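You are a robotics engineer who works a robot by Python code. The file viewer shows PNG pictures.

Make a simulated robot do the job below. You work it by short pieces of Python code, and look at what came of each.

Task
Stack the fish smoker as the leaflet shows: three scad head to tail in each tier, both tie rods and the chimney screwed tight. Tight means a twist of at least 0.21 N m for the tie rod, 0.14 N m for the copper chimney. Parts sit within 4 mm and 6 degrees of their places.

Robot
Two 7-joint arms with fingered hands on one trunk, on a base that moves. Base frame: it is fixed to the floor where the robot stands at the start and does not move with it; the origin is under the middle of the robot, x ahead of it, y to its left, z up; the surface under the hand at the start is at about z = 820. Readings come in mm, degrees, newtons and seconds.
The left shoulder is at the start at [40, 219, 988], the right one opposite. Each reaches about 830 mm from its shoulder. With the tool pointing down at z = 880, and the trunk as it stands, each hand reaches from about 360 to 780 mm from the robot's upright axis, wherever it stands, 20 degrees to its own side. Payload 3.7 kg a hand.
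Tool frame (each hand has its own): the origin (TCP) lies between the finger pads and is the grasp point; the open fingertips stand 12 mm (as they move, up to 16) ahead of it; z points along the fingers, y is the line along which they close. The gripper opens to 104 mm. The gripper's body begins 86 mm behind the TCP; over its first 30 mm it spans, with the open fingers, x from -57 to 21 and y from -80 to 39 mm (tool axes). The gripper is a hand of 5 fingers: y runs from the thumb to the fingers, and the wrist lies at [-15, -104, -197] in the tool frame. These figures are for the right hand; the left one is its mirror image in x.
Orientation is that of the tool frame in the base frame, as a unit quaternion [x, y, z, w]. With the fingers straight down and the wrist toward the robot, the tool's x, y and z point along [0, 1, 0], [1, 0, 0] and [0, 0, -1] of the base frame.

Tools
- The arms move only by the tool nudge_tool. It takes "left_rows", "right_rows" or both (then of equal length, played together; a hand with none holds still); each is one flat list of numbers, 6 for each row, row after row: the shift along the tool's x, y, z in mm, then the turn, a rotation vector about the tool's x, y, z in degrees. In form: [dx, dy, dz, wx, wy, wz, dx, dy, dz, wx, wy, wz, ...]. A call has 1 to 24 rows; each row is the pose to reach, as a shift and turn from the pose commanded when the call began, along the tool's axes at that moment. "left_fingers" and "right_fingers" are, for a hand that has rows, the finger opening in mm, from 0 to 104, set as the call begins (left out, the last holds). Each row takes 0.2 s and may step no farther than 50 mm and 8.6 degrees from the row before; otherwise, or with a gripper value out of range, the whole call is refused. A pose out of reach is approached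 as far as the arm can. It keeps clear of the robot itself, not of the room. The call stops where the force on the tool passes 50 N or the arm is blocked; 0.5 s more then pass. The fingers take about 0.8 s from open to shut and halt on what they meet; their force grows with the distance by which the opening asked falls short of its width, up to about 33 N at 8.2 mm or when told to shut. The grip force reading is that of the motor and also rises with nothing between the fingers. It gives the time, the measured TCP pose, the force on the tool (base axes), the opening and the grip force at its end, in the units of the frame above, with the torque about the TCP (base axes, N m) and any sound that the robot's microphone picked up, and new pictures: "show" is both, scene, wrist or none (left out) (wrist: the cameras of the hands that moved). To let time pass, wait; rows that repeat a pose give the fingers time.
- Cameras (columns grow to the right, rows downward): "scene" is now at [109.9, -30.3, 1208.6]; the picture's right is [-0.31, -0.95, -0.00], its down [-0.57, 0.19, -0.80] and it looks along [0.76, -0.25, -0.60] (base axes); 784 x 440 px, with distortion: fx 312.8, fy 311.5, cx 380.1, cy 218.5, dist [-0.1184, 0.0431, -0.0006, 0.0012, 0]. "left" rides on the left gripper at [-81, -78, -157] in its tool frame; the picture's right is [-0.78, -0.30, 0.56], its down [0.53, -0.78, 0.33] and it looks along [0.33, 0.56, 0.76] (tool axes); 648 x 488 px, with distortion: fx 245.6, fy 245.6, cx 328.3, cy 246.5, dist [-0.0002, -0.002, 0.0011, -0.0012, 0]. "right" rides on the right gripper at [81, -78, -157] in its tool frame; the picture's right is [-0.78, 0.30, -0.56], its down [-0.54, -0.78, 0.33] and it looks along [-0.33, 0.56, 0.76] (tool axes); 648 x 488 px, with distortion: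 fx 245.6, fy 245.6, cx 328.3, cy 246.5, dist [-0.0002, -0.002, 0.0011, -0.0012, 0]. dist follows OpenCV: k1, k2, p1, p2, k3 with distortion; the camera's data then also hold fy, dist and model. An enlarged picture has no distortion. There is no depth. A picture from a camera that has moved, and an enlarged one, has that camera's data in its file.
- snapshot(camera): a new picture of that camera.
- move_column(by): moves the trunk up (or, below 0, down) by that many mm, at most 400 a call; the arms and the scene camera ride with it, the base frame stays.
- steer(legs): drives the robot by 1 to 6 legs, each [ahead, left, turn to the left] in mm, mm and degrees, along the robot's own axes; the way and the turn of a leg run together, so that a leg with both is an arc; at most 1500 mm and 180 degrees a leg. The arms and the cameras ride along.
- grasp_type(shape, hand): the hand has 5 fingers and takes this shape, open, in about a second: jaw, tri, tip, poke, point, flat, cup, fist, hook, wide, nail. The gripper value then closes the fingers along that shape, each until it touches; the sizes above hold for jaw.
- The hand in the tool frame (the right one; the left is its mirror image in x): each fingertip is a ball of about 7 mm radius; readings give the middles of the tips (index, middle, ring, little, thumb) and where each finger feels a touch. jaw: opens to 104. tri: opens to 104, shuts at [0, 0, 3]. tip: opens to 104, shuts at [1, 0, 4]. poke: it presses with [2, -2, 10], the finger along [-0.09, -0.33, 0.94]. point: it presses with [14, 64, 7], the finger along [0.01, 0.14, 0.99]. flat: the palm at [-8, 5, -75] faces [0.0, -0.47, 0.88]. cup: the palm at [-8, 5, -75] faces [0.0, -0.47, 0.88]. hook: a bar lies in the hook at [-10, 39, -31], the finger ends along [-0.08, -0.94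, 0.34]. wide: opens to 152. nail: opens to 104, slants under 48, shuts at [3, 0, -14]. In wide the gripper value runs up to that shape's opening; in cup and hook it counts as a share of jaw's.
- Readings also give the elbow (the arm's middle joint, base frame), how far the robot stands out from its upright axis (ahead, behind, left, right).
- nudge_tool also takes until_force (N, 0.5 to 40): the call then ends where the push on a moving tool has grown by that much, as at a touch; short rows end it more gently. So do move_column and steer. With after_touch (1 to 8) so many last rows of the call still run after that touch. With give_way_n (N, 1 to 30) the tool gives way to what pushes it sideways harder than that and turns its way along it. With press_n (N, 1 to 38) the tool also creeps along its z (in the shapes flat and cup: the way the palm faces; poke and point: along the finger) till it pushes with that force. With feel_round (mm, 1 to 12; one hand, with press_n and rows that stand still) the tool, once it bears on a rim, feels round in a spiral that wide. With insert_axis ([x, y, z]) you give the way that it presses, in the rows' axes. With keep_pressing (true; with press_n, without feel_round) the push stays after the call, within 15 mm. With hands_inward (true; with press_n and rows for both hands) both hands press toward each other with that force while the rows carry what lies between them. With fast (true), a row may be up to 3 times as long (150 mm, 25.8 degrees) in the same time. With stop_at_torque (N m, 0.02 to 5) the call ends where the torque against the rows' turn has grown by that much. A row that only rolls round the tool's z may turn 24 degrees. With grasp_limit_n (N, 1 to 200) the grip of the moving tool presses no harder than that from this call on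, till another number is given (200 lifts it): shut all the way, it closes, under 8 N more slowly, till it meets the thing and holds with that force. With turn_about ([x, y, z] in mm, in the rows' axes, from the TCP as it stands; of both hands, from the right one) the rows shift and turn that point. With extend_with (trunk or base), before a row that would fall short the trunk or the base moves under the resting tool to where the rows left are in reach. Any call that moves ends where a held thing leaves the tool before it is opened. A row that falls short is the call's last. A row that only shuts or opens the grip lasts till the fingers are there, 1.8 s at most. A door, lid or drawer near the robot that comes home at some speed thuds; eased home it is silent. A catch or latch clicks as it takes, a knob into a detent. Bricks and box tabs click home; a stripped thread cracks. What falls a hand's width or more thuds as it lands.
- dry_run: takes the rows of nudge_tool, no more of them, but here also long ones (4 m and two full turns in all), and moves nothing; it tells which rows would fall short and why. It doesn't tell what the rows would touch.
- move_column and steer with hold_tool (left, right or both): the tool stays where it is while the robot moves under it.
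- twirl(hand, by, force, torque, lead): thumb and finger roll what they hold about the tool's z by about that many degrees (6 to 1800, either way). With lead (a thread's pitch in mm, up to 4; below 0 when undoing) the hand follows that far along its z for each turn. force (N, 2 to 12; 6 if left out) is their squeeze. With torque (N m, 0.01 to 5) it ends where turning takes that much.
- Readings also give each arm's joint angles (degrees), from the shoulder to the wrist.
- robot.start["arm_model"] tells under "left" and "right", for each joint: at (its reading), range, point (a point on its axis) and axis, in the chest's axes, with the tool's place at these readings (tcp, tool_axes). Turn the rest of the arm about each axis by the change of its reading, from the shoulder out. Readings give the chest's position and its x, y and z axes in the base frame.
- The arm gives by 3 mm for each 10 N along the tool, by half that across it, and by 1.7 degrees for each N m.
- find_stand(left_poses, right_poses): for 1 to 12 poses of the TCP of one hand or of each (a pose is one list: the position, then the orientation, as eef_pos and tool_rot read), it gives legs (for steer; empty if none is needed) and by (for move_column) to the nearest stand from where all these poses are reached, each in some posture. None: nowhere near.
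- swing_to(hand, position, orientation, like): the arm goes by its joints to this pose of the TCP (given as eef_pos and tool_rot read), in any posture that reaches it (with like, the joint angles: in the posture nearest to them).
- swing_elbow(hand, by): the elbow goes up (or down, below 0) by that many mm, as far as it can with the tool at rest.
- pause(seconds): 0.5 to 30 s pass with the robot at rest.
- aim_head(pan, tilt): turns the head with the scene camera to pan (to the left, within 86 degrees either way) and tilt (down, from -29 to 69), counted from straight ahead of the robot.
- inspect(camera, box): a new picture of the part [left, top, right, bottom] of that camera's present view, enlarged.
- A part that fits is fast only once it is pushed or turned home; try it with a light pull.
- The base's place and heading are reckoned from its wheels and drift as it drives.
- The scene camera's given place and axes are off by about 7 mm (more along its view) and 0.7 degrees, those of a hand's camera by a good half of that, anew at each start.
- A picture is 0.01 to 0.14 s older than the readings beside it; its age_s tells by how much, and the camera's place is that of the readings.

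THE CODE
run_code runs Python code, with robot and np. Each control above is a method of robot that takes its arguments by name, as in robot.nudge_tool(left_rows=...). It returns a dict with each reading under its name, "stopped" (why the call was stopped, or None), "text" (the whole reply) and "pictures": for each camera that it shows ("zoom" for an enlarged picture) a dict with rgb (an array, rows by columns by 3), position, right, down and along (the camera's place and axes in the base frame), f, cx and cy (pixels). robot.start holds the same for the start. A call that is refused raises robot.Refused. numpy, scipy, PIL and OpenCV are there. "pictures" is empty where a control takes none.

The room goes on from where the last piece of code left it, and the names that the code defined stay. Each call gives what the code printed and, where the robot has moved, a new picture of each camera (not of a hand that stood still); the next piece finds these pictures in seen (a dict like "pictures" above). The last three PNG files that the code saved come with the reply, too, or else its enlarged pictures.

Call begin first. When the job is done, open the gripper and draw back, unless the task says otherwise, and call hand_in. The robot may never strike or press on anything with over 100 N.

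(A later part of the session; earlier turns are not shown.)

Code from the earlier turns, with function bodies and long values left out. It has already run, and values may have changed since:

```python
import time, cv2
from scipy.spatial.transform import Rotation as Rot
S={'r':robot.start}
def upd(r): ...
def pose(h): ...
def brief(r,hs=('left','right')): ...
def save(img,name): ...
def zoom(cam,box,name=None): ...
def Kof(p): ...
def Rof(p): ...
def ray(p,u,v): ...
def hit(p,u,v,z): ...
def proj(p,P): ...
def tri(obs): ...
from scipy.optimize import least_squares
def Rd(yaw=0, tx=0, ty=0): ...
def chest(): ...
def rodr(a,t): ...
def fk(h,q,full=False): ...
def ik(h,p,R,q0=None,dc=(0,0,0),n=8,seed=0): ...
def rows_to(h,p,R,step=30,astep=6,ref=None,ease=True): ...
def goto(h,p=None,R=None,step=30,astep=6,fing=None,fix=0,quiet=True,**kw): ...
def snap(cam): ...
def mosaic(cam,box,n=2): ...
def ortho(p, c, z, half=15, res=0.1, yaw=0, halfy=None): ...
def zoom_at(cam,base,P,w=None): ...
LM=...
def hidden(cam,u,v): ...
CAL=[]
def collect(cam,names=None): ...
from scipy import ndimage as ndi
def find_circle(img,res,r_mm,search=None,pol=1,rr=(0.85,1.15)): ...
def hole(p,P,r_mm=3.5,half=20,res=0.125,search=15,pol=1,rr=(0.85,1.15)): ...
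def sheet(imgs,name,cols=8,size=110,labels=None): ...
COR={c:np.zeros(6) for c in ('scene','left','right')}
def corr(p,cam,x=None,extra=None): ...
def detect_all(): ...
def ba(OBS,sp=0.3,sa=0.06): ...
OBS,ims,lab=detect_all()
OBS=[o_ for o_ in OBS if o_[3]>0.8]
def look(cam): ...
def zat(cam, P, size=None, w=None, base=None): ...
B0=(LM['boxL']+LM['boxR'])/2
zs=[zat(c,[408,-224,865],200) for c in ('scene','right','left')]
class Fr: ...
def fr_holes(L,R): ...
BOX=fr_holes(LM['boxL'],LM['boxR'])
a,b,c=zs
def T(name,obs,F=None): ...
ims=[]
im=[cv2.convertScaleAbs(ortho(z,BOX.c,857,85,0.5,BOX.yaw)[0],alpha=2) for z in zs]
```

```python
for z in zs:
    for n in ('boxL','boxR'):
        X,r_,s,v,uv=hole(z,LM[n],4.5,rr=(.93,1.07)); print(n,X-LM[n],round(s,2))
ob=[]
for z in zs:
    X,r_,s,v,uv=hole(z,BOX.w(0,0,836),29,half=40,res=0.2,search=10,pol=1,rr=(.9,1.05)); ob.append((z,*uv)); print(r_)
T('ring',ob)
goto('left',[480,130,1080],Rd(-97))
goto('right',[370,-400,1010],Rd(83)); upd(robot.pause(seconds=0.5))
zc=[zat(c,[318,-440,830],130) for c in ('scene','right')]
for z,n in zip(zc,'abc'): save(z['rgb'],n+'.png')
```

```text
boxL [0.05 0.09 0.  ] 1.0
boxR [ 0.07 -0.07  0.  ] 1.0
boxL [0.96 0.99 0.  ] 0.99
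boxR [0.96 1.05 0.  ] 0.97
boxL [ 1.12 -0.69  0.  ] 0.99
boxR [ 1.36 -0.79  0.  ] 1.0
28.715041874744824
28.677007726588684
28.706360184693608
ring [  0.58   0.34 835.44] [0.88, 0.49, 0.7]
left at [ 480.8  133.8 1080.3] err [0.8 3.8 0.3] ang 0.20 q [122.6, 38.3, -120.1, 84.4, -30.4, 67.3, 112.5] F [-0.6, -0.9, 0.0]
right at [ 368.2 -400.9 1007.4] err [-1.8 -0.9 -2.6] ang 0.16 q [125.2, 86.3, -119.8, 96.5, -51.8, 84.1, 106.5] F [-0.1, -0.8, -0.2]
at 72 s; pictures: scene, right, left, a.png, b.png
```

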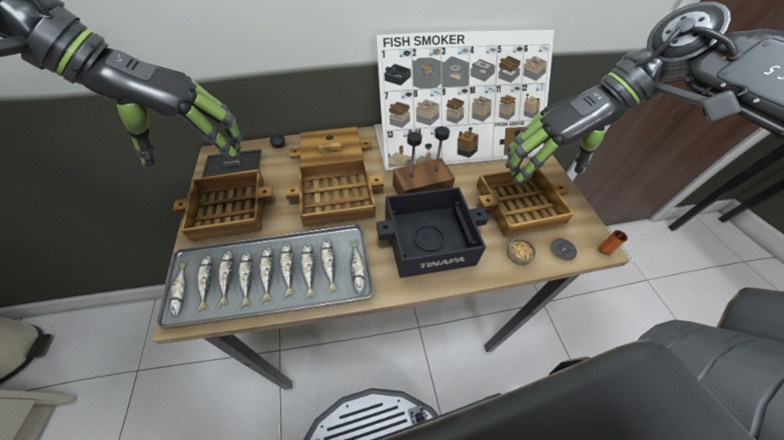

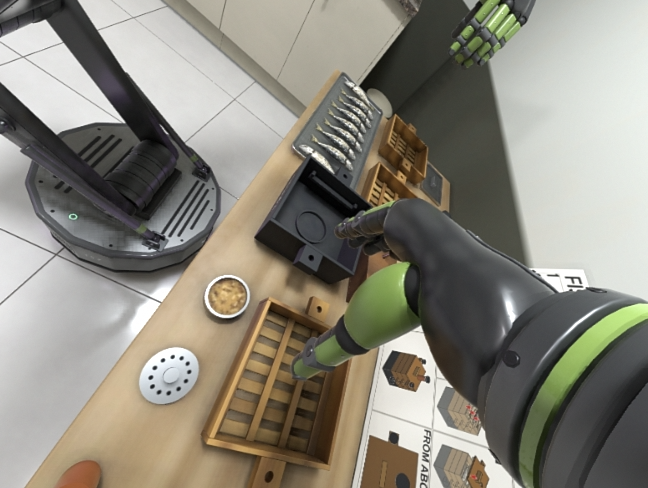

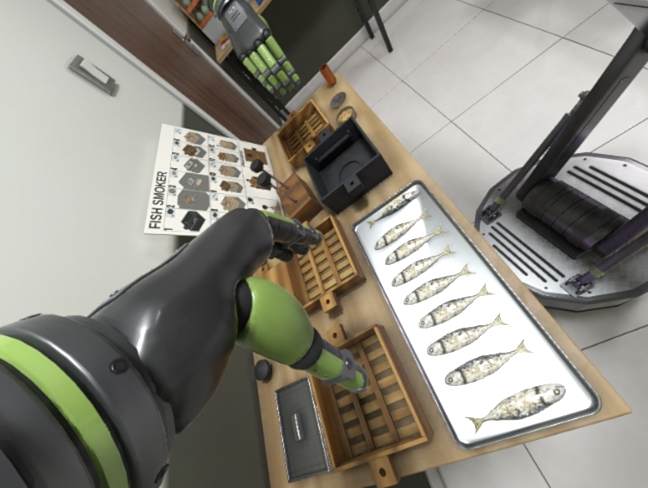

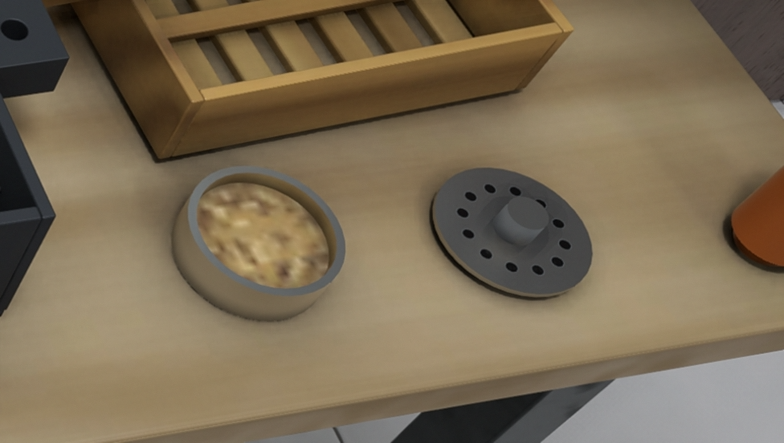

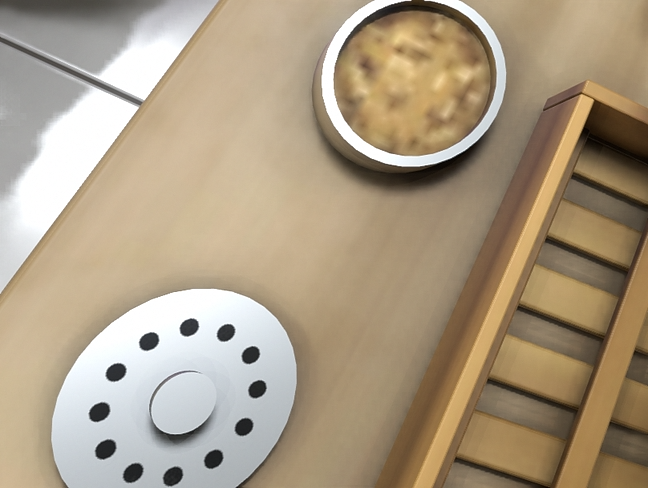

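```python
def ba(OBS,sp=0.4,sa=0.08,iters=4):
    names=list(LM); cams=list(COR); nv=len(CAL); nl=len(names)
    x=np.r_[np.concatenate([COR[c] for c in cams]),np.concatenate([LM[n] for n in names]),np.zeros(6*nv)]
    I=np.array([o[0] for o in OBS]);N=np.array([names.index(o[1]) for o in OBS]);Cc=np.array([cams.index(CAL[o[0]]['cam']) for o in OBS])
    Z=[CAL[o[0]]['z'][o[1]] for o in OBS]; Rz=np.array([Rof(z) for z in Z]);Pz=np.array([z['position'] for z in Z]); xy=np.array([(o[2]-[z['cx'],z['cy']])/z['f'] for o,z in zip(OBS,Z)])
    def res(x,split=False):
        C=x[:18].reshape(3,6);P=x[18:18+3*nl].reshape(-1,3);E=x[18+3*nl:].reshape(-1,6)
        k=C[Cc]+E[I]; X=np.einsum('ni,nij->nj',P[N]-Pz,Rz)-k[:,:3]; X=Rot.from_rotvec(k[:,3:],degrees=True).inv().apply(X)
        out=(X[:,:2]/X[:,2:]-xy)*X[:,2:]
        if split: return out,C,P,E
        pr=(C/np.array([[5,5,7,.6,.6,.6],[3,3,5,.4,.4,.4],[3,3,5,.4,.4,.4]])).ravel()
        return np.r_[out.ravel()/0.12,pr,(E/[sp,sp,sp,sa,sa,sa]).ravel()]
    for it in range(iters):
        f=res(x); J=np.array([(res(x+1e-3*e)-f)/1e-3 for e in np.eye(len(x))]).T
        dx=np.linalg.lstsq(J,-f,rcond=None)[0]; x=x+dx
    o,C,P,E=res(x,True); sd=np.sqrt(np.diag(np.linalg.inv(J.T@J)))
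    for j,c in enumerate(cams): COR[c]=C[j]; print(c,C[j],'sd',sd[6*j:6*j+6])
    for j,n in enumerate(names): LM[n]=P[j]; print(n,P[j],sd[18+3*j:21+3*j])
    print('res rms',np.sqrt((o**2).mean()),'max',np.abs(o).max(),'E rms',np.sqrt((E**2).mean(0)),'chi2/dof',(res(x)**2).sum()/(len(f)-len(x)), 'step',np.abs(dx).max())
    return E
collect('right');collect('left');collect('scene')
OBS,ims,lab=detect_all(); OBS=[o_ for o_ in OBS if o_[3]>0.8]; E=ba(OBS); print(E)
BOX=fr_holes(LM['boxL'],LM['boxR']); print(BOX,[np.linalg.norm(LM[k+'L']-LM[k+'R']) for k in ('box','t1','t2','t3','lid')])
zc=[zat(c,[325,-395,835],70) for c in ('scene','right')]; zd=[zat(c,[310,-490,830],70) for c in ('scene','right')]
im=[ortho(z,[325,-395],845,40,0.2)[0] for z in zc]+[ortho(z,[310,-490],828,40,0.2)[0] for z in zd]
sheet(im,'a.png',4,250)
```

```text
right ['boxL', 'boxR', 't3L']
left ['boxL', 'boxR', 't2L', 't1L']
scene ['boxL', 'boxR', 't2R', 't2L', 't1R', 't1L', 't3L', 't3R', 'lidL', 'lidR']
scene [-3.15  3.45  5.1  -0.61  0.44 -0.19] sd [0.75 0.88 0.86 0.08 0.08 0.09]
left [ 1.64 -4.27 -4.08  0.21  0.19  0.34] sd [0.56 0.49 0.69 0.06 0.06 0.07]
right [-1.89  0.15 -7.14 -0.02  0.05 -0.11] sd [0.73 0.48 0.74 0.06 0.07 0.07]
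boxL [ 418.13 -133.41  891.59] [0.35 0.34 0.82]
boxR [ 395.94 -315.44  891.44] [0.42 0.42 0.83]
t2R [ 565.51 -160.33  863.62] [0.37 0.38 0.84]
t2L [587.86  21.75 863.59] [0.41 0.41 0.87]
t1R [602.59  80.82 863.57] [0.45 0.44 0.89]
t1L [621.3  263.64 863.47] [0.62 0.6  1.01]
t3L [ 441.33 -369.37  863.41] [0.45 0.47 0.85]
t3R [ 427.72 -552.71  862.96] [0.71 0.74 1.02]
lidL [751.29   1.87 834.47] [0.53 0.52 0.92]
lidR [ 728.97 -180.31  834.49] [0.56 0.5  0.9 ]
res rms 0.04120610247847019 max 0.11844359973166323 E rms [0.26 0.21 0.38 0.04 0.04 0.04] chi2/dof 0.4740068199122232 step 1.1766952408217726e-07
[[ 0.03  0.08  0.03 -0.    0.01 -0.  ]
 [ 0.3  -0.27  0.59  0.03  0.01  0.  ]
 [ 0.18 -0.03 -0.32  0.05 -0.01 -0.06]
 [-0.18  0.09 -0.6  -0.04 -0.06 -0.02]
 [-0.1  -0.17  0.03 -0.01  0.01  0.01]
 [ 0.25 -0.06  0.16  0.03  0.06 -0.04]
 [-0.04 -0.    0.61  0.01  0.   -0.04]
 [-0.13 -0.12 -0.18  0.04 -0.01  0.05]
 [ 0.1   0.11 -0.11 -0.02  0.04  0.01]
 [ 0.21 -0.2   0.56  0.09  0.05  0.01]
 [-0.16 -0.3   0.69 -0.02  0.01  0.07]
 [ 0.18 -0.    0.26  0.05  0.07 -0.03]
 [-0.06  0.18 -0.26 -0.05 -0.01 -0.01]
 [ 0.44 -0.07 -0.5  -0.03  0.02 -0.05]
 [ 0.09  0.4  -0.33 -0.06 -0.06  0.03]
 [-0.71 -0.32 -0.33  0.01 -0.09  0.  ]
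 [-0.42  0.45 -0.24 -0.08 -0.04  0.07]
 [ 0.04  0.23 -0.11  0.02  0.02 -0.01]
 [-0.05 -0.06 -0.01 -0.01  0.   -0.  ]]
Fr(407.03,-224.43,yaw -6.95) [np.float64(183.37685222104952), np.float64(183.77444271413094), np.float64(183.4477673385828), np.float64(183.85002619050184), np.float64(183.54701138333)]
at 72 s; pictures: a.png
```

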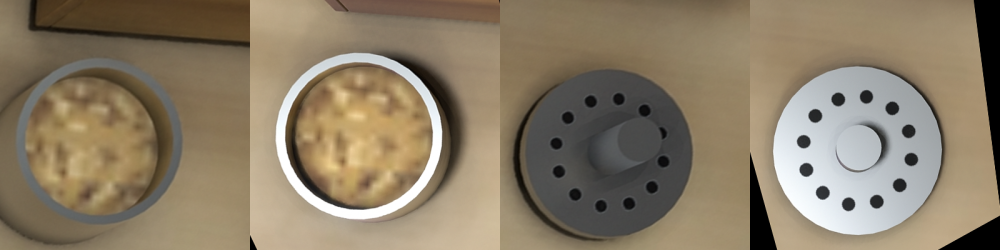

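```python
def circ3(zs,P,r,pols,half=None,res=0.2,search=8,rr=(.9,1.1),iters=2,show=None):
    P=np.array(P,float)
    for it in range(iters):
        ob=[];rs=[];vs=[]
        for z,pol in zip(zs,pols):
            X,r_,s,v,uv=hole(z,P,r,half=half or r*1.2+search,res=res,search=search,pol=pol,rr=rr); ob.append((z,*uv)); rs.append((round(r_,2),round(s,2))); vs.append(v)
        P,e=tri(ob)
    print(P,e,rs)
    if show is not None: show+=vs
    return P
sh=[]
CUP=circ3(zc,[321,-389,844],23.5,[1,1],show=sh,rr=(.95,1.05),search=4)
DISC=circ3(zd,[302,-485,828],27,[1,-1],show=sh,rr=(.96,1.04),search=3)
KN=circ3(zd,[302,-485,843],7.3,[-1,-1],show=sh,res=.1,search=3)
sheet(sh,'a.png',6,160)
for shp in ('tri',):
    r=upd(robot.grasp_type(shape=shp,hand='right')); print(shp,r['right_fingertips'],r['right_gripper_width'])
    for w in (72,53,30,14):
        r=upd(robot.nudge_tool(right_rows=[0]*6,right_fingers=w)); print(w,r['right_fingertips'],r['right_gripper_width'])
r=upd(robot.nudge_tool(right_rows=[0]*6,right_fingers=72))
```

```text
[ 321.53 -389.1   841.13] [0.55, 0.55] [(np.float64(24.08), 0.53), (np.float64(23.84), 0.98)]
[ 301.35 -484.52  828.28] [0.44, 0.44] [(np.float64(26.75), 0.77), (np.float64(26.92), 0.91)]
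[ 301.39 -484.56  838.74] [0.4, 0.4] [(np.float64(7.33), 0.49), (np.float64(6.95), 0.83)]
tri [[7.4, 57.4, 4.0], [-8.8, 59.1, 3.8], [-24.7, -7.0, -50.1], [-38.2, -9.2, -55.3], [-0.3, -59.2, 1.3]] 102.0
72 [[8.8, 41.1, 3.3], [-9.1, 42.6, 4.0], [-24.7, -7.6, -55.8], [-37.2, -7.9, -62.1], [0.2, -42.4, 3.1]] 72.3
53 [[8.5, 35.2, 4.0], [-9.2, 34.3, 4.0], [-24.7, -7.6, -55.8], [-37.2, -7.9, -62.1], [-0.4, -32.6, 2.4]] 52.5
30 [[8.8, 20.8, 4.4], [-9.0, 21.3, 3.8], [-25.6, -6.5, -56.1], [-37.2, -7.9, -62.1], [0.3, -18.6, 1.7]] 28.5
14 [[7.9, 12.0, 4.5], [-9.0, 11.8, 3.0], [-25.6, -6.5, -56.1], [-36.2, -8.4, -61.8], [1.2, -9.2, 1.1]] 12.6
at 79 s; pictures: scene, right, a.png
```

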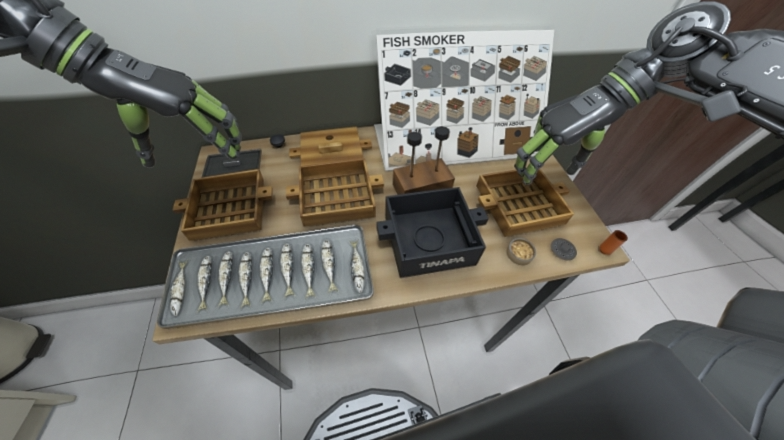

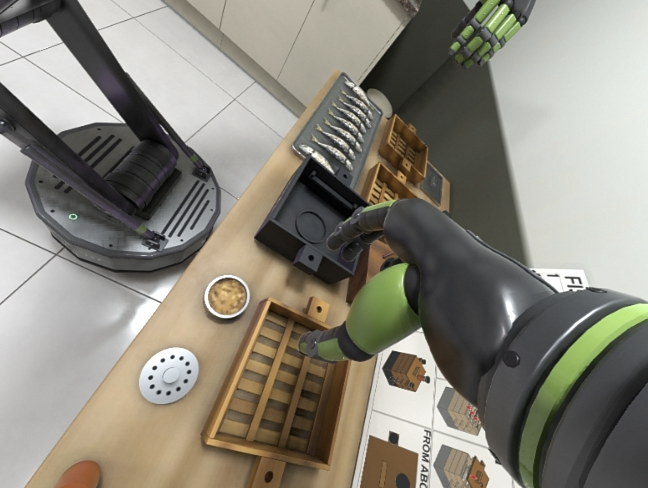

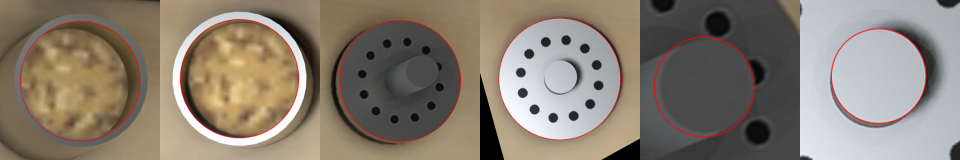

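```python
CUP=np.array([321.3,-389.3,842])
goto('right',[CUP[0],CUP[1],930],Rd(83))
goto('right',[CUP[0],CUP[1],872],Rd(83),step=20,fix=2,quiet=False)
zc=[zat(c,CUP+[0,0,10],110) for c in ('scene','right')]
for z,n in zip(zc,'abc'): save(z['rgb'],n+'.png')
X,r_,s,v,uv=hole(zc[1],CUP,23.9,half=35,res=.2,search=5,rr=(.96,1.04)); print(X,r_,s)
print(S['r']['chest position'])
```

```text
right at [ 321.2 -389.6  872.2] err [-0.1 -0.3  0.2] ang 0.00 q [110.9, 93.0, -128.0, 104.5, -57.0, 65.2, 95.6] F [0.0, -0.8, 0.2]
[ 321.61 -390.56  842.  ] 23.6834758643151 0.9118777513504028
[1.9, -1.6, 1166.2]
at 82 s; pictures: scene, right, a.png, b.png
```

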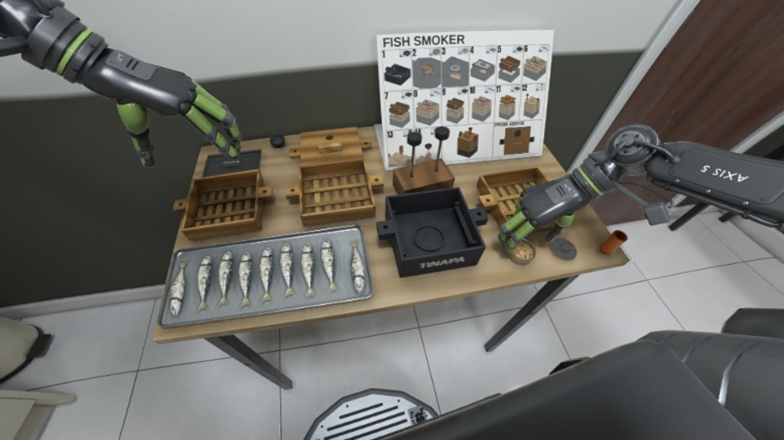

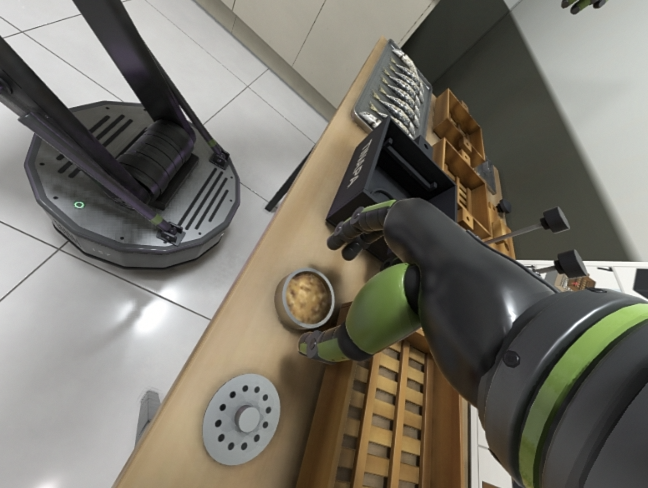

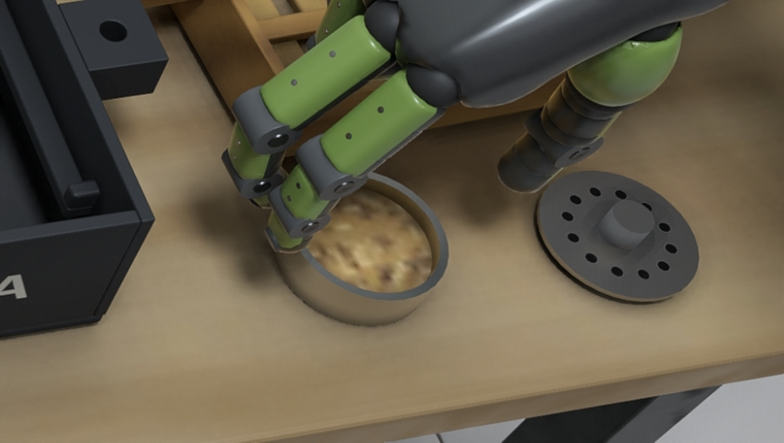

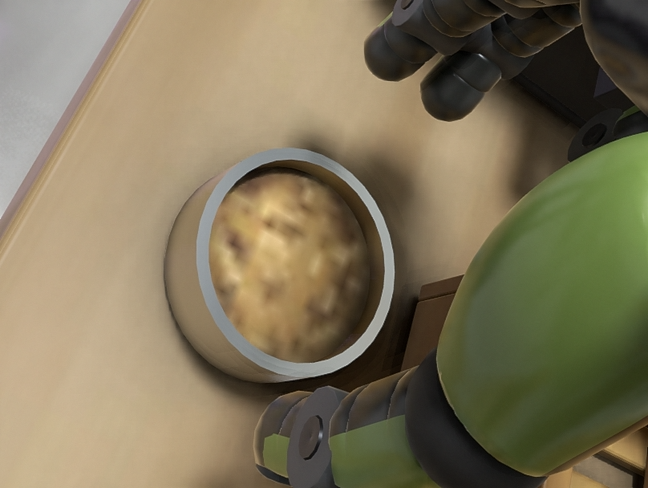

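```python
def fingers(h,w,lim=None,n=1,**kw):
    a={h+'_rows':[0.]*6*n,h+'_fingers':float(w)}
    if lim: a['grasp_limit_n']=lim
    r=upd(robot.nudge_tool(**a,**kw))
    extra=[l for l in r['text'].split('\n') if h in l and ('touch' in l or 'feel' in l) or 'sound' in l or 'hear' in l]
    print(h,'w',r[h+'_gripper_width'],'gf',r[h+'_finger_force'],'F',r[h+'_wrist_force'],'p',r[h+'_eef_pos'],'tips',r[h+'_fingertips'],extra,r['stopped']); return r
def rel(h,d,step=10,**kw):
    p,R=pose(h); return goto(h,p+np.array(d,float),R,step=step,**kw)
goto('right',[321.5,-390,838.5],Rd(83),step=8,until_force=4,fix=1,quiet=False)
r=fingers('right',0,lim=10); print(r['text'])
r=rel('right',[0,0,15],step=5,quiet=False)
r=upd(robot.pause(seconds=0.6)); brief(r,['right'])
zc=[zat(c,CUP+[0,0,10],110) for c in ('scene','right')]
for z,n in zip(zc,'abc'): save(z['rgb'],n+'.png')
```

```text
right at [ 321.7 -387.3  837.1] err [ 0.2  2.7 -1.4] ang 0.11 q [106.2, 89.9, -131.1, 102.3, -54.4, 58.5, 90.4] F [0.3, 0.0, 0.3]
right w 48.3 gf 9.4 F [-0.4, -0.4, 0.1] p [321.8, -387.4, 837.2] tips [[8.7, 29.2, 3.5], [-9.3, 29.2, 3.8], [-24.7, -6.9, -55.4], [-36.8, -8.7, -62.4], [-0.3, -35.0, 2.2]] ['right_touch: [[7.5, 22.7, 4.3], [-7.9, 23.7, 4.9], -, -, [-0.7, -28.7, 2.7]]'] None
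time_s: 85.8
left_eef_pos: [480.6, 132.4, 1080.0]
left_tool_rot: [0.998, -0.062, 0.001, -0.002]
left_wrist_force: [0.0, -0.1, 0.4]
left_mean force: [0.0, 0.07, 0.01]
left_wrist_torque: [0.06, 0.01, 0.0]
left_gripper_width: 103.6
left_finger_force: 0.0
left_shape: jaw
left_fingertips: [[-6.0, 58.0, 3.9], [10.7, 59.4, 4.3], [28.0, 59.8, 0.1], [42.8, 56.9, -18.6], [0.2, -58.8, 1.8]]
left_joint angles: [122.5, 38.1, -120.1, 84.2, -30.4, 67.4, 112.5]
left_elbow: [266.3, 400.0, 1297.5]
right_eef_pos: [321.8, -387.4, 837.2]
right_tool_rot: [0.061, 0.998, 0.0, 0.001]
right_wrist_force: [-0.4, -0.4, 0.1]
right_mean force: [0.04, 0.02, 0.05]
right_wrist_torque: [0.02, 0.06, 0.01]
right_gripper_width: 48.3
right_finger_force: 9.4
right_shape: tri
right_fingertips: [[8.7, 29.2, 3.5], [-9.3, 29.2, 3.8], [-24.7, -6.9, -55.4], [-36.8, -8.7, -62.4], [-0.3, -35.0, 2.2]]
right_touch: [[7.5, 22.7, 4.3], [-7.9, 23.7, 4.9], -, -, [-0.7, -28.7, 2.7]]
right_joint angles: [106.2, 89.9, -131.1, 102.2, -54.4, 58.5, 90.4]
right_elbow: [60.8, -534.4, 1159.0]
right joints allow a turn about the tool's z of: [50.0, -290.0]
trunk travel left (down, up): [-403.0, 68.0]
robot x, y, heading: [-0.9, -3.2, 0.0]
stands out: [559.0, 342.0, 478.0, 594.0]
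chest position: [1.9, -1.6, 1166.2]
chest axes: [[1.0, 0.0, -0.0015], [0.0, 1.0, 0.0011], [0.0015, -0.0011, 1.0]]
head pan, tilt: [-17.0, 51.9]
right at [ 322.6 -388.6  852.6] err [ 0.8 -1.2  0.4] ang 0.00 q [107.4, 91.1, -128.9, 103.3, -55.6, 61.2, 92.9] F [-0.9, 0.2, -0.1]
t=87.9 stop=None
 right p=[322.7, -388.5, 852.6] q=[0.061, 0.998, 0.0, 0.001] F=[0.5, -0.4, -0.3] T=[-0.01, 0.01, -0.01] w=45.8 gf=10.4
at 88 s; pictures: scene, right, a.png, b.png
```

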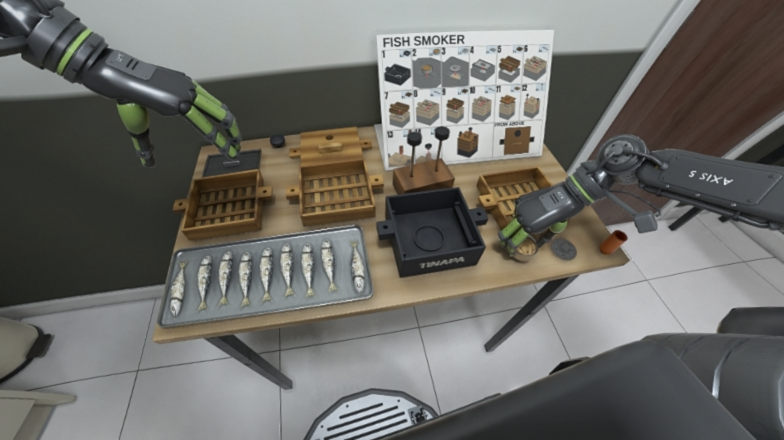

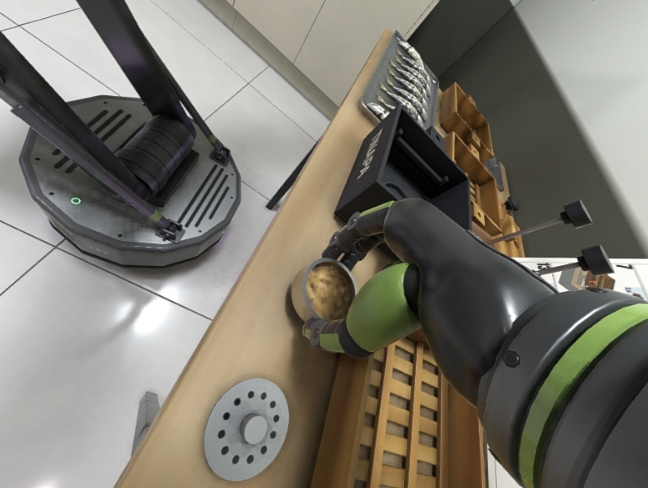

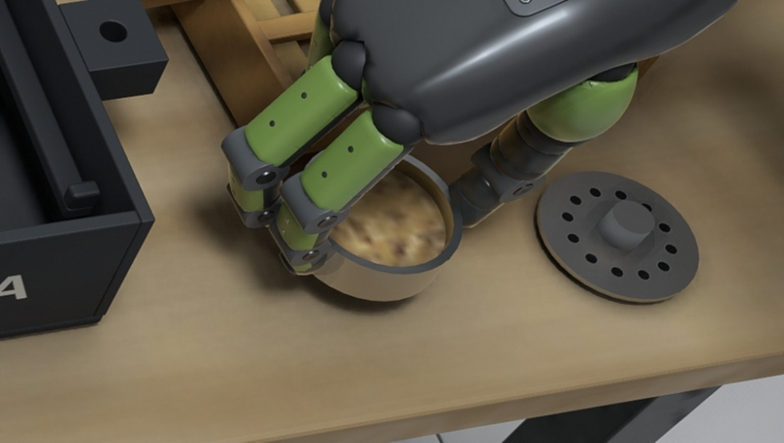

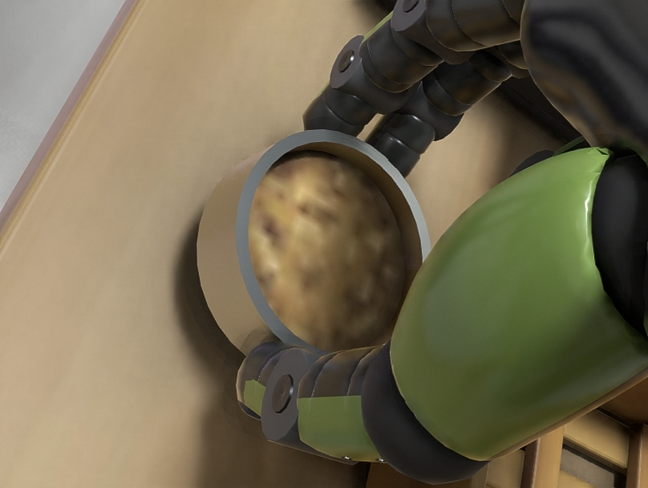

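```python
def circle_pts(c,r,R=None,n=72):
    th=np.linspace(0,2*np.pi,n,endpoint=False); P=np.stack([r*np.cos(th),r*np.sin(th),0*th],1)
    if R is not None: P=R.apply(P)
    return P+np.array(c)
def draw(p,curves,img=None,col=(255,0,0),closed=True,dots=False):
    img=p['rgb'].copy() if img is None else img
    for C in curves:
        uv=proj(p,C)
        if dots:
            for u,v in uv: cv2.circle(img,(int(round(u*16)),int(round(v*16))),16,col,-1,cv2.LINE_AA,4)
        else: cv2.polylines(img,[np.round(uv*16).astype(np.int32)],closed,col,1,cv2.LINE_AA,4)
    return img
def edgefit(pics,model,x0,sd0,rng=(10,6,4,3),thr=0.02,verbose=True):
    # model(x)-> list of (N,3) polylines; fits x so that their projections lie on picture edges
    x=np.array(x0,float); sd0=np.array(sd0,float)
    G=[cv2.GaussianBlur(np.log(p['rgb'].astype(np.float32)+15),(0,0),1.0) for p in pics]
    for rg in rng:
        cons=[]
        cur=model(x); Pall=np.concatenate(cur)
        for p,g in zip(pics,G):
            uv=[proj(p,C) for C in cur]; tn=np.concatenate([np.gradient(u,axis=0) for u in uv]); uv=np.concatenate(uv)
            nn=np.stack([-tn[:,1],tn[:,0]],1); nn/=np.linalg.norm(nn,axis=1)[:,None]+1e-9
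            ds=np.arange(-rg-1,rg+1.01,.5); Xs=uv[:,0,None]+nn[:,0,None]*ds; Ys=uv[:,1,None]+nn[:,1,None]*ds
            pr=np.stack([ndi.map_coordinates(g[...,k],[Ys,Xs],order=1,mode='nearest') for k in range(3)],-1)
            gr=np.linalg.norm(np.gradient(pr,axis=1),axis=2)*2/np.sqrt(3); sc=np.sqrt(gr)*np.exp(-ds**2/(2*(rg*.9)**2))
            pk=(gr[:,1:-1]>=gr[:,:-2])&(gr[:,1:-1]>=gr[:,2:]); j=(sc[:,1:-1]*pk).argmax(1)+1; i=np.arange(len(j))
            a,b,c=gr[i,j-1],gr[i,j],gr[i,j+1]; off=ds[j]+.5*np.clip(.5*(a-c)/(a-2*b+c-1e-9),-1,1)
            H,W=g.shape[:2]; ok=(b>thr)&pk[i,j-1]&(uv[:,0]>3)&(uv[:,0]<W-3)&(uv[:,1]>3)&(uv[:,1]<H-3)
            cons.append((p,ok,(uv+nn*off[:,None])[ok],nn[ok]))
        def f(x):
            P=np.concatenate(model(x)); return np.concatenate([((proj(p,P[ok])-t)*n).sum(1) for p,ok,t,n in cons if ok.any()]+[(x-x0)/sd0])
        s=least_squares(f,x,loss='cauchy',f_scale=max(.7,rg/4),x_scale=sd0); x=s.x
    e=np.abs(s.fun[:-len(x)])
    if verbose: print('fit',x,'inl %d/%d'%((e<1).sum(),len(Pall)*len(pics)))
    return x
def cupmodel(x):
    R=Rot.from_rotvec([x[3],x[4],0],degrees=True); return [circle_pts(x[:3],23.9,R),circle_pts(x[:3],26.9,R)]
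p,R=pose('right'); x0=np.r_[p+R.apply([0,-2.7,-4.8]),0,0]
x=edgefit(zc,cupmodel,x0,[3,3,3,5,5],rng=(10,6,4,3)); print('in tool',R.inv().apply(x[:3]-p))
save(np.hstack([draw(zc[0],cupmodel(x))[:440,200:600],draw(zc[1],cupmodel(x))[:440,150:550]]),'a.png')
print(S['r']['right_fingertips'])
```

```text
fit [ 322.32 -390.22  858.04   -1.83    0.41] inl 131/288
in tool [ 0.16 -1.75 -5.44]
[[8.7, 28.3, 4.0], [-9.3, 29.2, 3.8], [-24.9, -4.2, -64.7], [-37.4, -5.2, -70.0], [0.2, -33.2, 2.3]]
at 88 s; pictures: a.png
```

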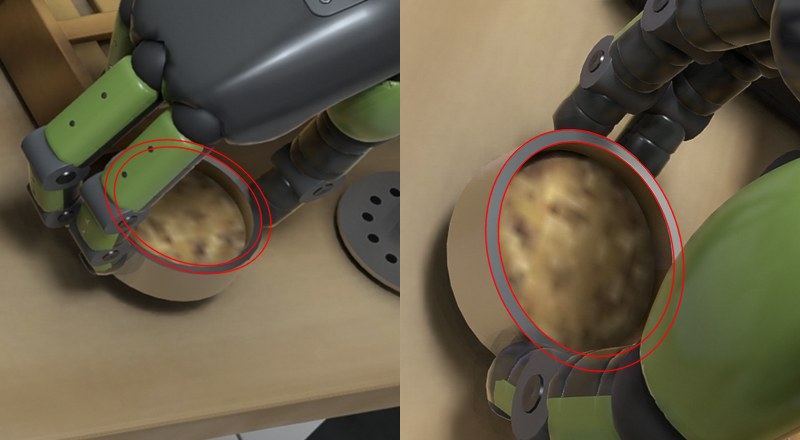

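```python
off=Rd(83).apply([0.16,-2.1,0])
tg=BOX.w(0,0,0)-off
goto('right',[322,-388,945],Rd(83),step=20)
goto('right',[tg[0],tg[1],945],Rd(83),step=25,fix=1)
for z in (915,890,872,860):
    r=goto('right',[tg[0],tg[1],z],Rd(83),step=8,until_force=4,quiet=False)
    if r['stopped']: break
zc=[zat(c,BOX.w(0,0,855),120) for c in ('scene','right')]
p,R=pose('right'); x0=np.r_[p+R.apply([0.16,-1.75,-5.4]),-1.8,0.4]
x=edgefit(zc[1:],cupmodel,x0,[3,3,.2,1,1],rng=(10,6,4,3)); print('in box',BOX.l(x[:3]))
ring=[circle_pts(BOX.w(0,0,835.4),28.8),circle_pts(BOX.w(0,0,835.4),32)]
save(np.hstack([cv2.convertScaleAbs(draw(z,ring,draw(z,cupmodel(x)),(0,255,0),dots=True),alpha=1.5)[:440,a:a+450] for z,a in zip(zc,(170,100))]),'a.png')
```

```text
right at [ 409.1 -223.1  913.5] err [ 1.65 -0.74 -1.5 ] ang 0.11 q [101.0, 66.0, -114.0, 108.8, -59.3, 50.2, 124.0] F [-0.1, 0.4, -0.7]
right at [ 406.3 -221.   890.8] err [-1.15  1.36  0.8 ] ang 0.11 q [99.7, 65.1, -116.7, 108.6, -59.7, 46.6, 122.5] F [0.6, 0.9, 0.0]
right at [ 407.8 -221.4  871.8] err [ 0.35  0.96 -0.2 ] ang 0.36 q [96.6, 64.5, -116.8, 107.0, -59.2, 44.4, 119.8] F [0.1, 0.2, -0.7]
right at [ 407.7 -222.4  861. ] err [ 0.25 -0.04  1.  ] ang 0.16 q [95.3, 63.9, -117.2, 106.4, -59.8, 43.4, 119.4] F [0.1, 0.3, -0.4]
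fit [ 409.   -221.73  863.11    0.07    1.03] inl 110/144
in box [  1.63   2.92 863.11]
at 99 s; pictures: scene, right, a.png
```

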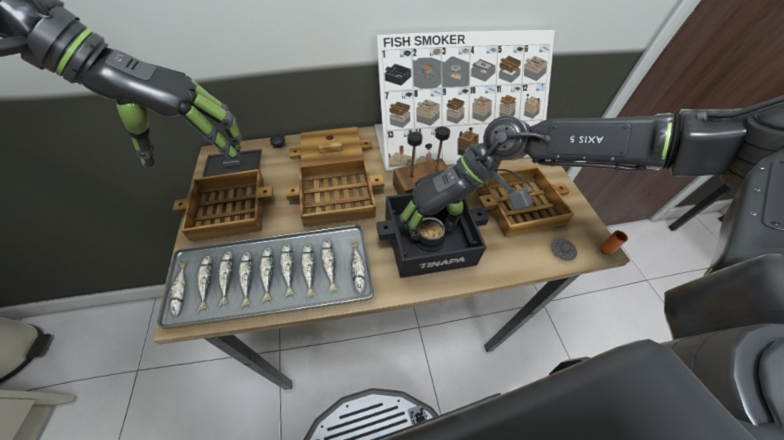

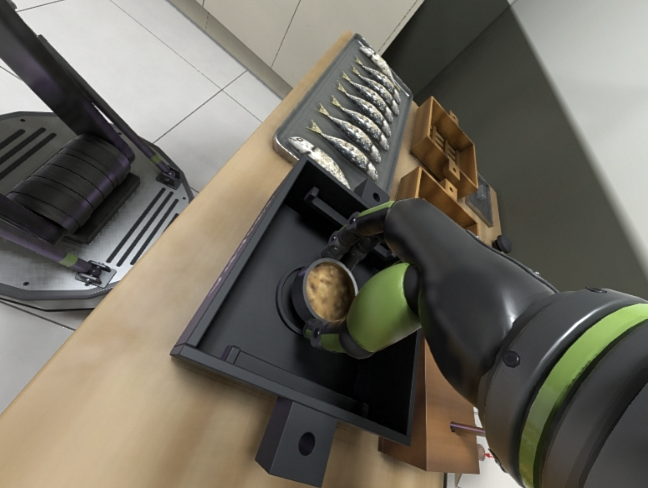

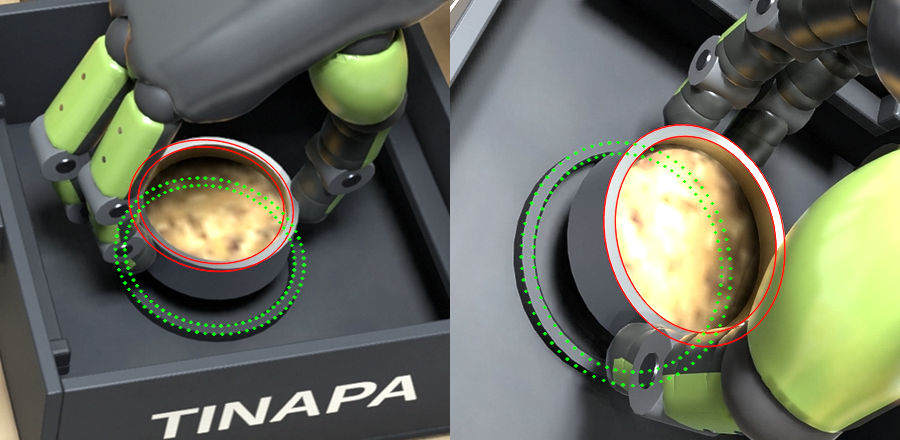

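```python
def edgefit(pics,model,x0,sd0,rng=(10,6,4,3),thr=0.02,verbose=True,masks=None):
    x0=np.array(x0,float); x=x0.copy(); sd0=np.array(sd0,float)
    G=[cv2.GaussianBlur(np.log(p['rgb'].astype(np.float32)+15),(0,0),1.0) for p in pics]
    for rg in rng:
        cons=[]; cur=model(x); Pall=np.concatenate(cur)
        for k_,(p,g) in enumerate(zip(pics,G)):
            uv=[proj(p,C) for C in cur]; tn=np.concatenate([np.gradient(u,axis=0) for u in uv]); uv=np.concatenate(uv)
            nn=np.stack([-tn[:,1],tn[:,0]],1); nn/=np.linalg.norm(nn,axis=1)[:,None]+1e-9
            ds=np.arange(-rg-1,rg+1.01,.5); Xs=uv[:,0,None]+nn[:,0,None]*ds; Ys=uv[:,1,None]+nn[:,1,None]*ds
            pr=np.stack([ndi.map_coordinates(g[...,k],[Ys,Xs],order=1,mode='nearest') for k in range(3)],-1)
            gr=np.linalg.norm(np.gradient(pr,axis=1),axis=2)*2/np.sqrt(3); sc=np.sqrt(gr)*np.exp(-ds**2/(2*(rg*.9)**2))
            pk=(gr[:,1:-1]>=gr[:,:-2])&(gr[:,1:-1]>=gr[:,2:]); j=(sc[:,1:-1]*pk).argmax(1)+1; i=np.arange(len(j))
            a,b,c=gr[i,j-1],gr[i,j],gr[i,j+1]; off=ds[j]+.5*np.clip(.5*(a-c)/(a-2*b+c-1e-9),-1,1)
            H,W=g.shape[:2]; ok=(b>thr)&pk[i,j-1]&(uv[:,0]>3)&(uv[:,0]<W-3)&(uv[:,1]>3)&(uv[:,1]<H-3)
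            if masks is not None: ok&=masks[k_]
            cons.append((p,ok,(uv+nn*off[:,None])[ok],nn[ok]))
        fs=max(.7,rg/4)
        def g_(x):
            P=np.concatenate(model(x)); return np.concatenate([((proj(p,P[ok])-t)*n).sum(1) for p,ok,t,n in cons if ok.any()])
        def f(x):
            e=g_(x); return np.r_[0.35*np.sign(e)*np.sqrt(np.log1p((e/fs)**2))*fs,(x-x0)/sd0]
        x=least_squares(f,x,x_scale=sd0).x
    e=np.abs(g_(x))
    if verbose: print('fit',x,'inl %d/%d'%((e<1).sum(),len(Pall)*len(pics)))
    return x
x=edgefit(zc,cupmodel,x0,[3,3,1,2,2],rng=(8,6,4,3)); print('in box',BOX.l(x[:3]),'tool',R.inv().apply(x[:3]-p))
rm=lambda x:[circle_pts(x[:3],28.8),circle_pts(x[:3],32)]
for z in zc: print(BOX.l(edgefit([z],rm,BOX.w(0,0,835.4),[2,2,.05],rng=(6,4,3))))
save(np.hstack([cv2.convertScaleAbs(draw(z,cupmodel(x)),alpha=1.3)[:440,a:a+450] for z,a in zip(zc,(170,100))]),'a.png')
```

```text
fit [ 407.92 -222.9   865.47   -0.98    1.45] inl 221/288
in box [  0.7    1.62 865.47] tool [-0.28 -0.47 -4.47]
fit [ 407.03 -224.45  835.4 ] inl 81/144
[  0.    -0.02 835.4 ]
fit [ 406.89 -223.69  835.4 ] inl 69/144
[ -0.23   0.72 835.4 ]
at 99 s; pictures: a.png
```

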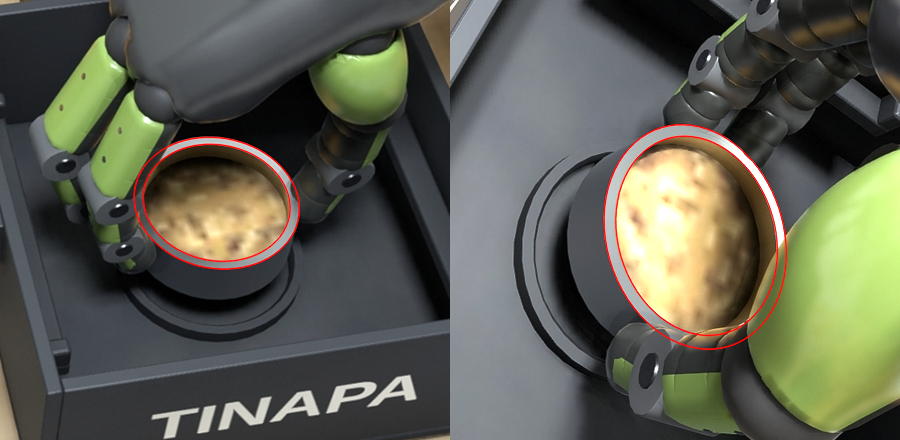

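```python
r=rel('right',[-0.4,-0.9,-6],step=3,until_force=3,quiet=False)
r=rel('right',[0,0,-14],step=2,until_force=3,quiet=False); brief(r,['right'])
r=upd(robot.pause(seconds=0.6)); print(r['right_mean force'],r['right_eef_pos'])
zc=[zat(c,BOX.w(0,0,845),120) for c in ('scene','right')]
p,R=pose('right'); x0=np.r_[p+R.apply([0,-0.5,-4.8]),0,0]
x=edgefit(zc,cupmodel,x0,[3,3,2,2,2],rng=(8,6,4,3)); print('in box',BOX.l(x[:3]),'tool',R.inv().apply(x[:3]-p))
save(np.hstack([cv2.convertScaleAbs(z['rgb'],alpha=1.3)[:440,a:a+450] for z,a in zip(zc,(170,100))]),'a.png')
```

```text
right at [ 407.3 -224.6  854.1] err [ 0.  -1.3 -0.9] ang 0.11 q [94.4, 63.8, -117.3, 106.1, -59.9, 42.8, 118.7] F [-0.6, -0.3, -0.9]
STOP stopped in row 8 (right hand): the force on the tool changed by as much as was asked; the commanded pose now lies on the row's line, as far along as the tool got
t=102.3 stop=stopped in row 8 (right hand): the force on the tool changed by as much as was asked; the commanded pose now lies on the row's line, as far along as the tool got
 right p=[408.0, -224.0, 845.3] q=[0.062, 0.998, 0.0, -0.001] F=[-0.5, 1.4, 1.2] T=[0.0, 0.0, 0.01] w=46.1 gf=10.2
[-0.13, -0.36, 1.54] [408.0, -224.0, 845.3]
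fit [ 406.37 -224.72  850.23   -0.44    0.5 ] inl 226/288
in box [ -0.62  -0.37 850.23] tool [ 1.53 -0.92 -4.92]
at 103 s; pictures: scene, right, a.png
```

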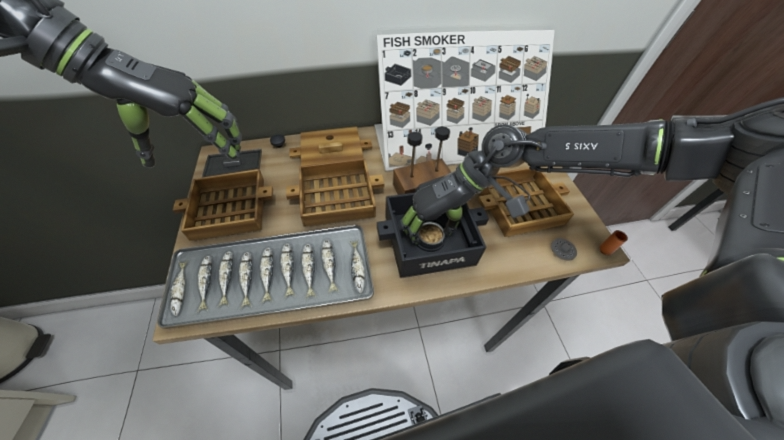

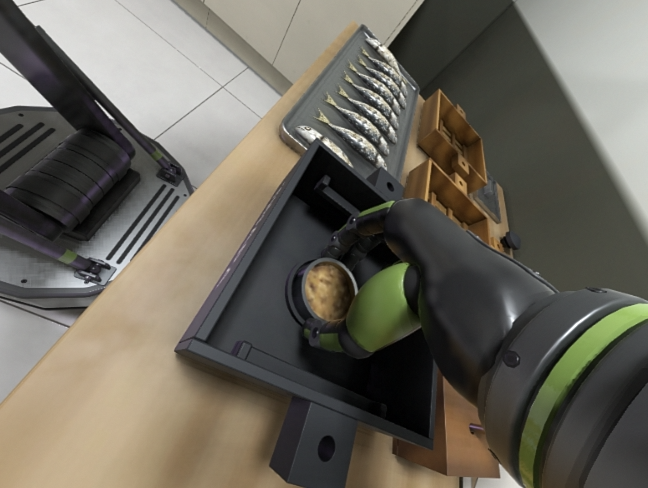

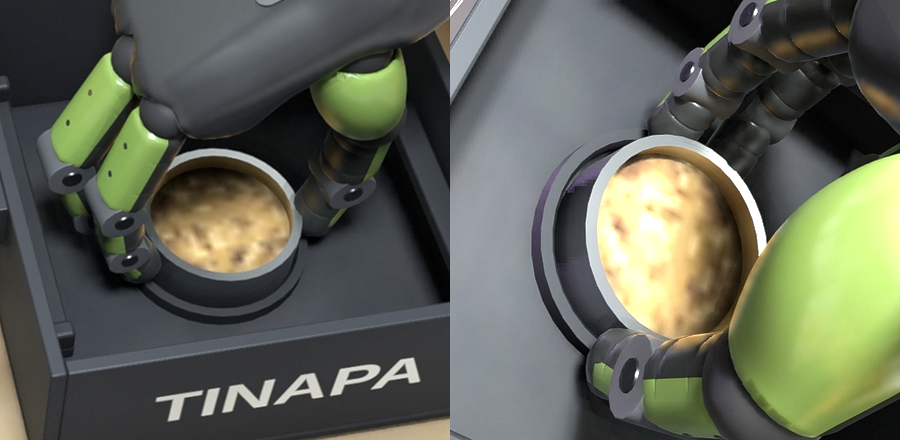

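```python
r=fingers('right',64)
rel('right',[0,0,25],step=6,until_force=5)
rel('right',[0,0,70],step=20)
upd(robot.pause(seconds=0.5))
zc=[zat(c,BOX.w(0,0,845),120) for c in ('scene','right')]
x=edgefit(zc,cupmodel,np.r_[BOX.w(0,0,849),0,0],[3,3,3,2,2],rng=(8,6,4,3)); print('in box',BOX.l(x[:3])); CUP2=x[:3]
save(np.hstack([cv2.convertScaleAbs(z['rgb'],alpha=1.3)[:440,a:a+450] for z,a in zip(zc,(170,100))]),'a.png')
goto('right',[320,-440,950],Rd(83))
r=fingers('right',34)
goto('right',[301.4,-484.5,900],Rd(83))
goto('right',[301.4,-484.5,865],Rd(83),step=10,quiet=False)
zd=[zat(c,[301.4,-484.5,840],90) for c in ('scene','right')]
def discmodel(x):
    R=Rot.from_rotvec([x[3],x[4],0],degrees=True); return [circle_pts(x[:3],26.9,R),circle_pts(x[:3]+R.apply([0,0,x[5]]),7.0,R,36)]
x=edgefit(zd,discmodel,[301.4,-484.5,828.3,0,0,11],[3,3,3,.2,.2,3],rng=(8,6,4,3))
save(np.hstack([draw(z,discmodel(x))[:440,a:a+450] for z,a in zip(zd,(170,100))]),'b.png')
```

```text
right w 65.4 gf 0.0 F [0.3, 0.0, -0.4] p [408.1, -224.0, 844.8] tips [[9.3, 38.8, 3.5], [-9.7, 38.7, 4.2], [-24.7, -7.0, -56.7], [-36.5, -7.9, -63.3], [0.2, -39.8, 2.5]] [] None
fit [ 406.9  -223.88  850.69   -0.37    0.77] inl 174/288
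in box [ -0.2    0.53 850.69]
right w 32.7 gf 0.1 F [-0.4, -0.3, 0.8] p [318.9, -440.7, 951.0] tips [[8.7, 23.4, 3.8], [-9.0, 24.5, 4.2], [-25.1, -6.8, -55.5], [-36.2, -8.3, -61.9], [-0.4, -24.2, 2.7]] [] None
right at [ 302.7 -482.7  897.6] err [ 1.3  1.8 -2.4] ang 0.34 q [99.6, 97.6, -110.2, 90.8, -53.9, 80.7, 83.7] F [0.9, -0.4, -0.6]
right at [ 301.2 -486.1  868.6] err [-0.2 -1.6  3.6] ang 0.40 q [96.3, 95.6, -113.6, 88.3, -51.8, 76.6, 79.3] F [0.5, 0.5, -0.4]
fit [ 301.08 -484.46  828.28   -0.04    0.02   10.94] inl 151/216
at 115 s; pictures: scene, right, a.png, b.png
```

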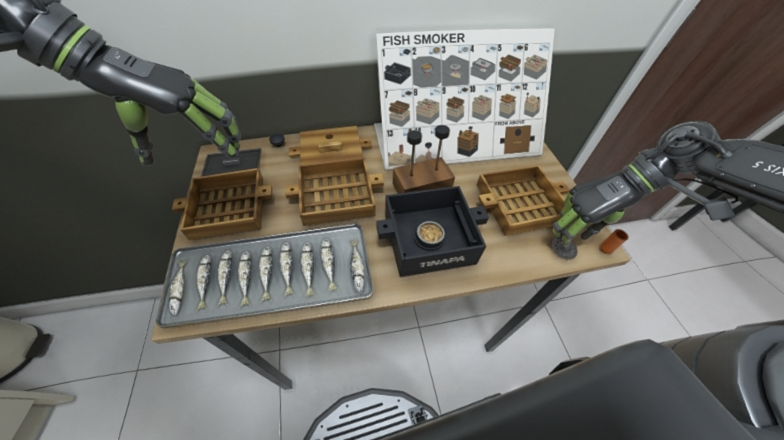

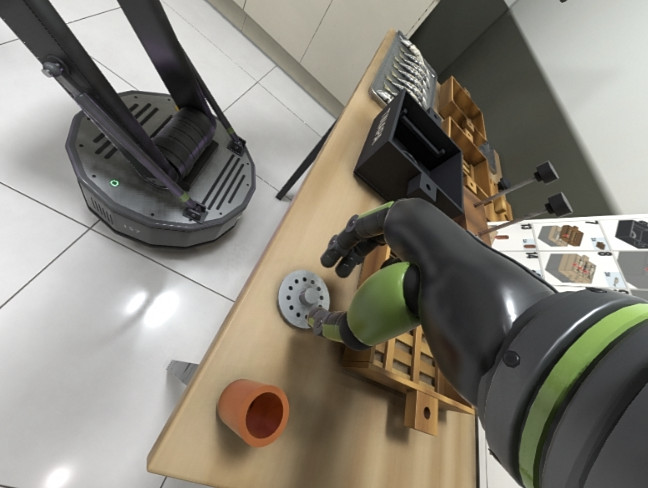

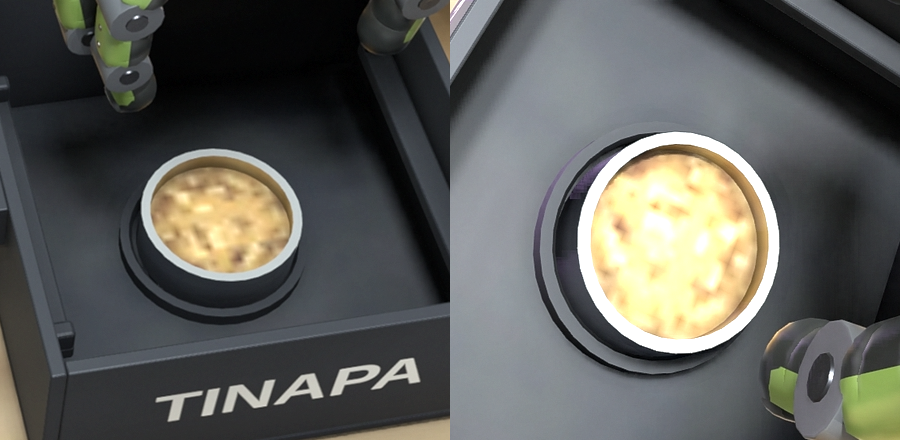

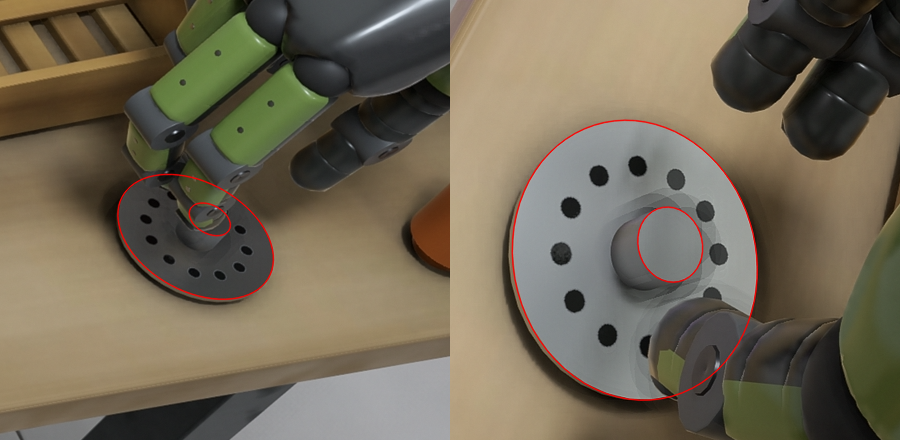

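```python
goto('right',[301.2,-484.5,848],Rd(83),step=6,until_force=3,quiet=False)
r=goto('right',[301.2,-484.5,836],Rd(83),step=2,until_force=2.5,quiet=False); brief(r,['right'])
```

```text
right at [ 300.1 -484.9  846.4] err [-1.1 -0.4 -1.6] ang 0.47 q [94.1, 94.6, -115.6, 88.1, -51.0, 72.6, 76.9] F [1.0, 0.0, -1.6]
STOP stopped in row 8 (right hand): the force on the tool changed by as much as was asked; the commanded pose now lies on the row's line, as far along as the tool got
t=118.7 stop=stopped in row 8 (right hand): the force on the tool changed by as much as was asked; the commanded pose now lies on the row's line, as far along as the tool got
 right p=[300.3, -483.7, 837.9] q=[0.06, 0.998, 0.001, 0.001] F=[-0.3, 0.7, 0.9] T=[0.01, -0.02, 0.01] w=33.3 gf=0.0
at 119 s; pictures: scene, right
```

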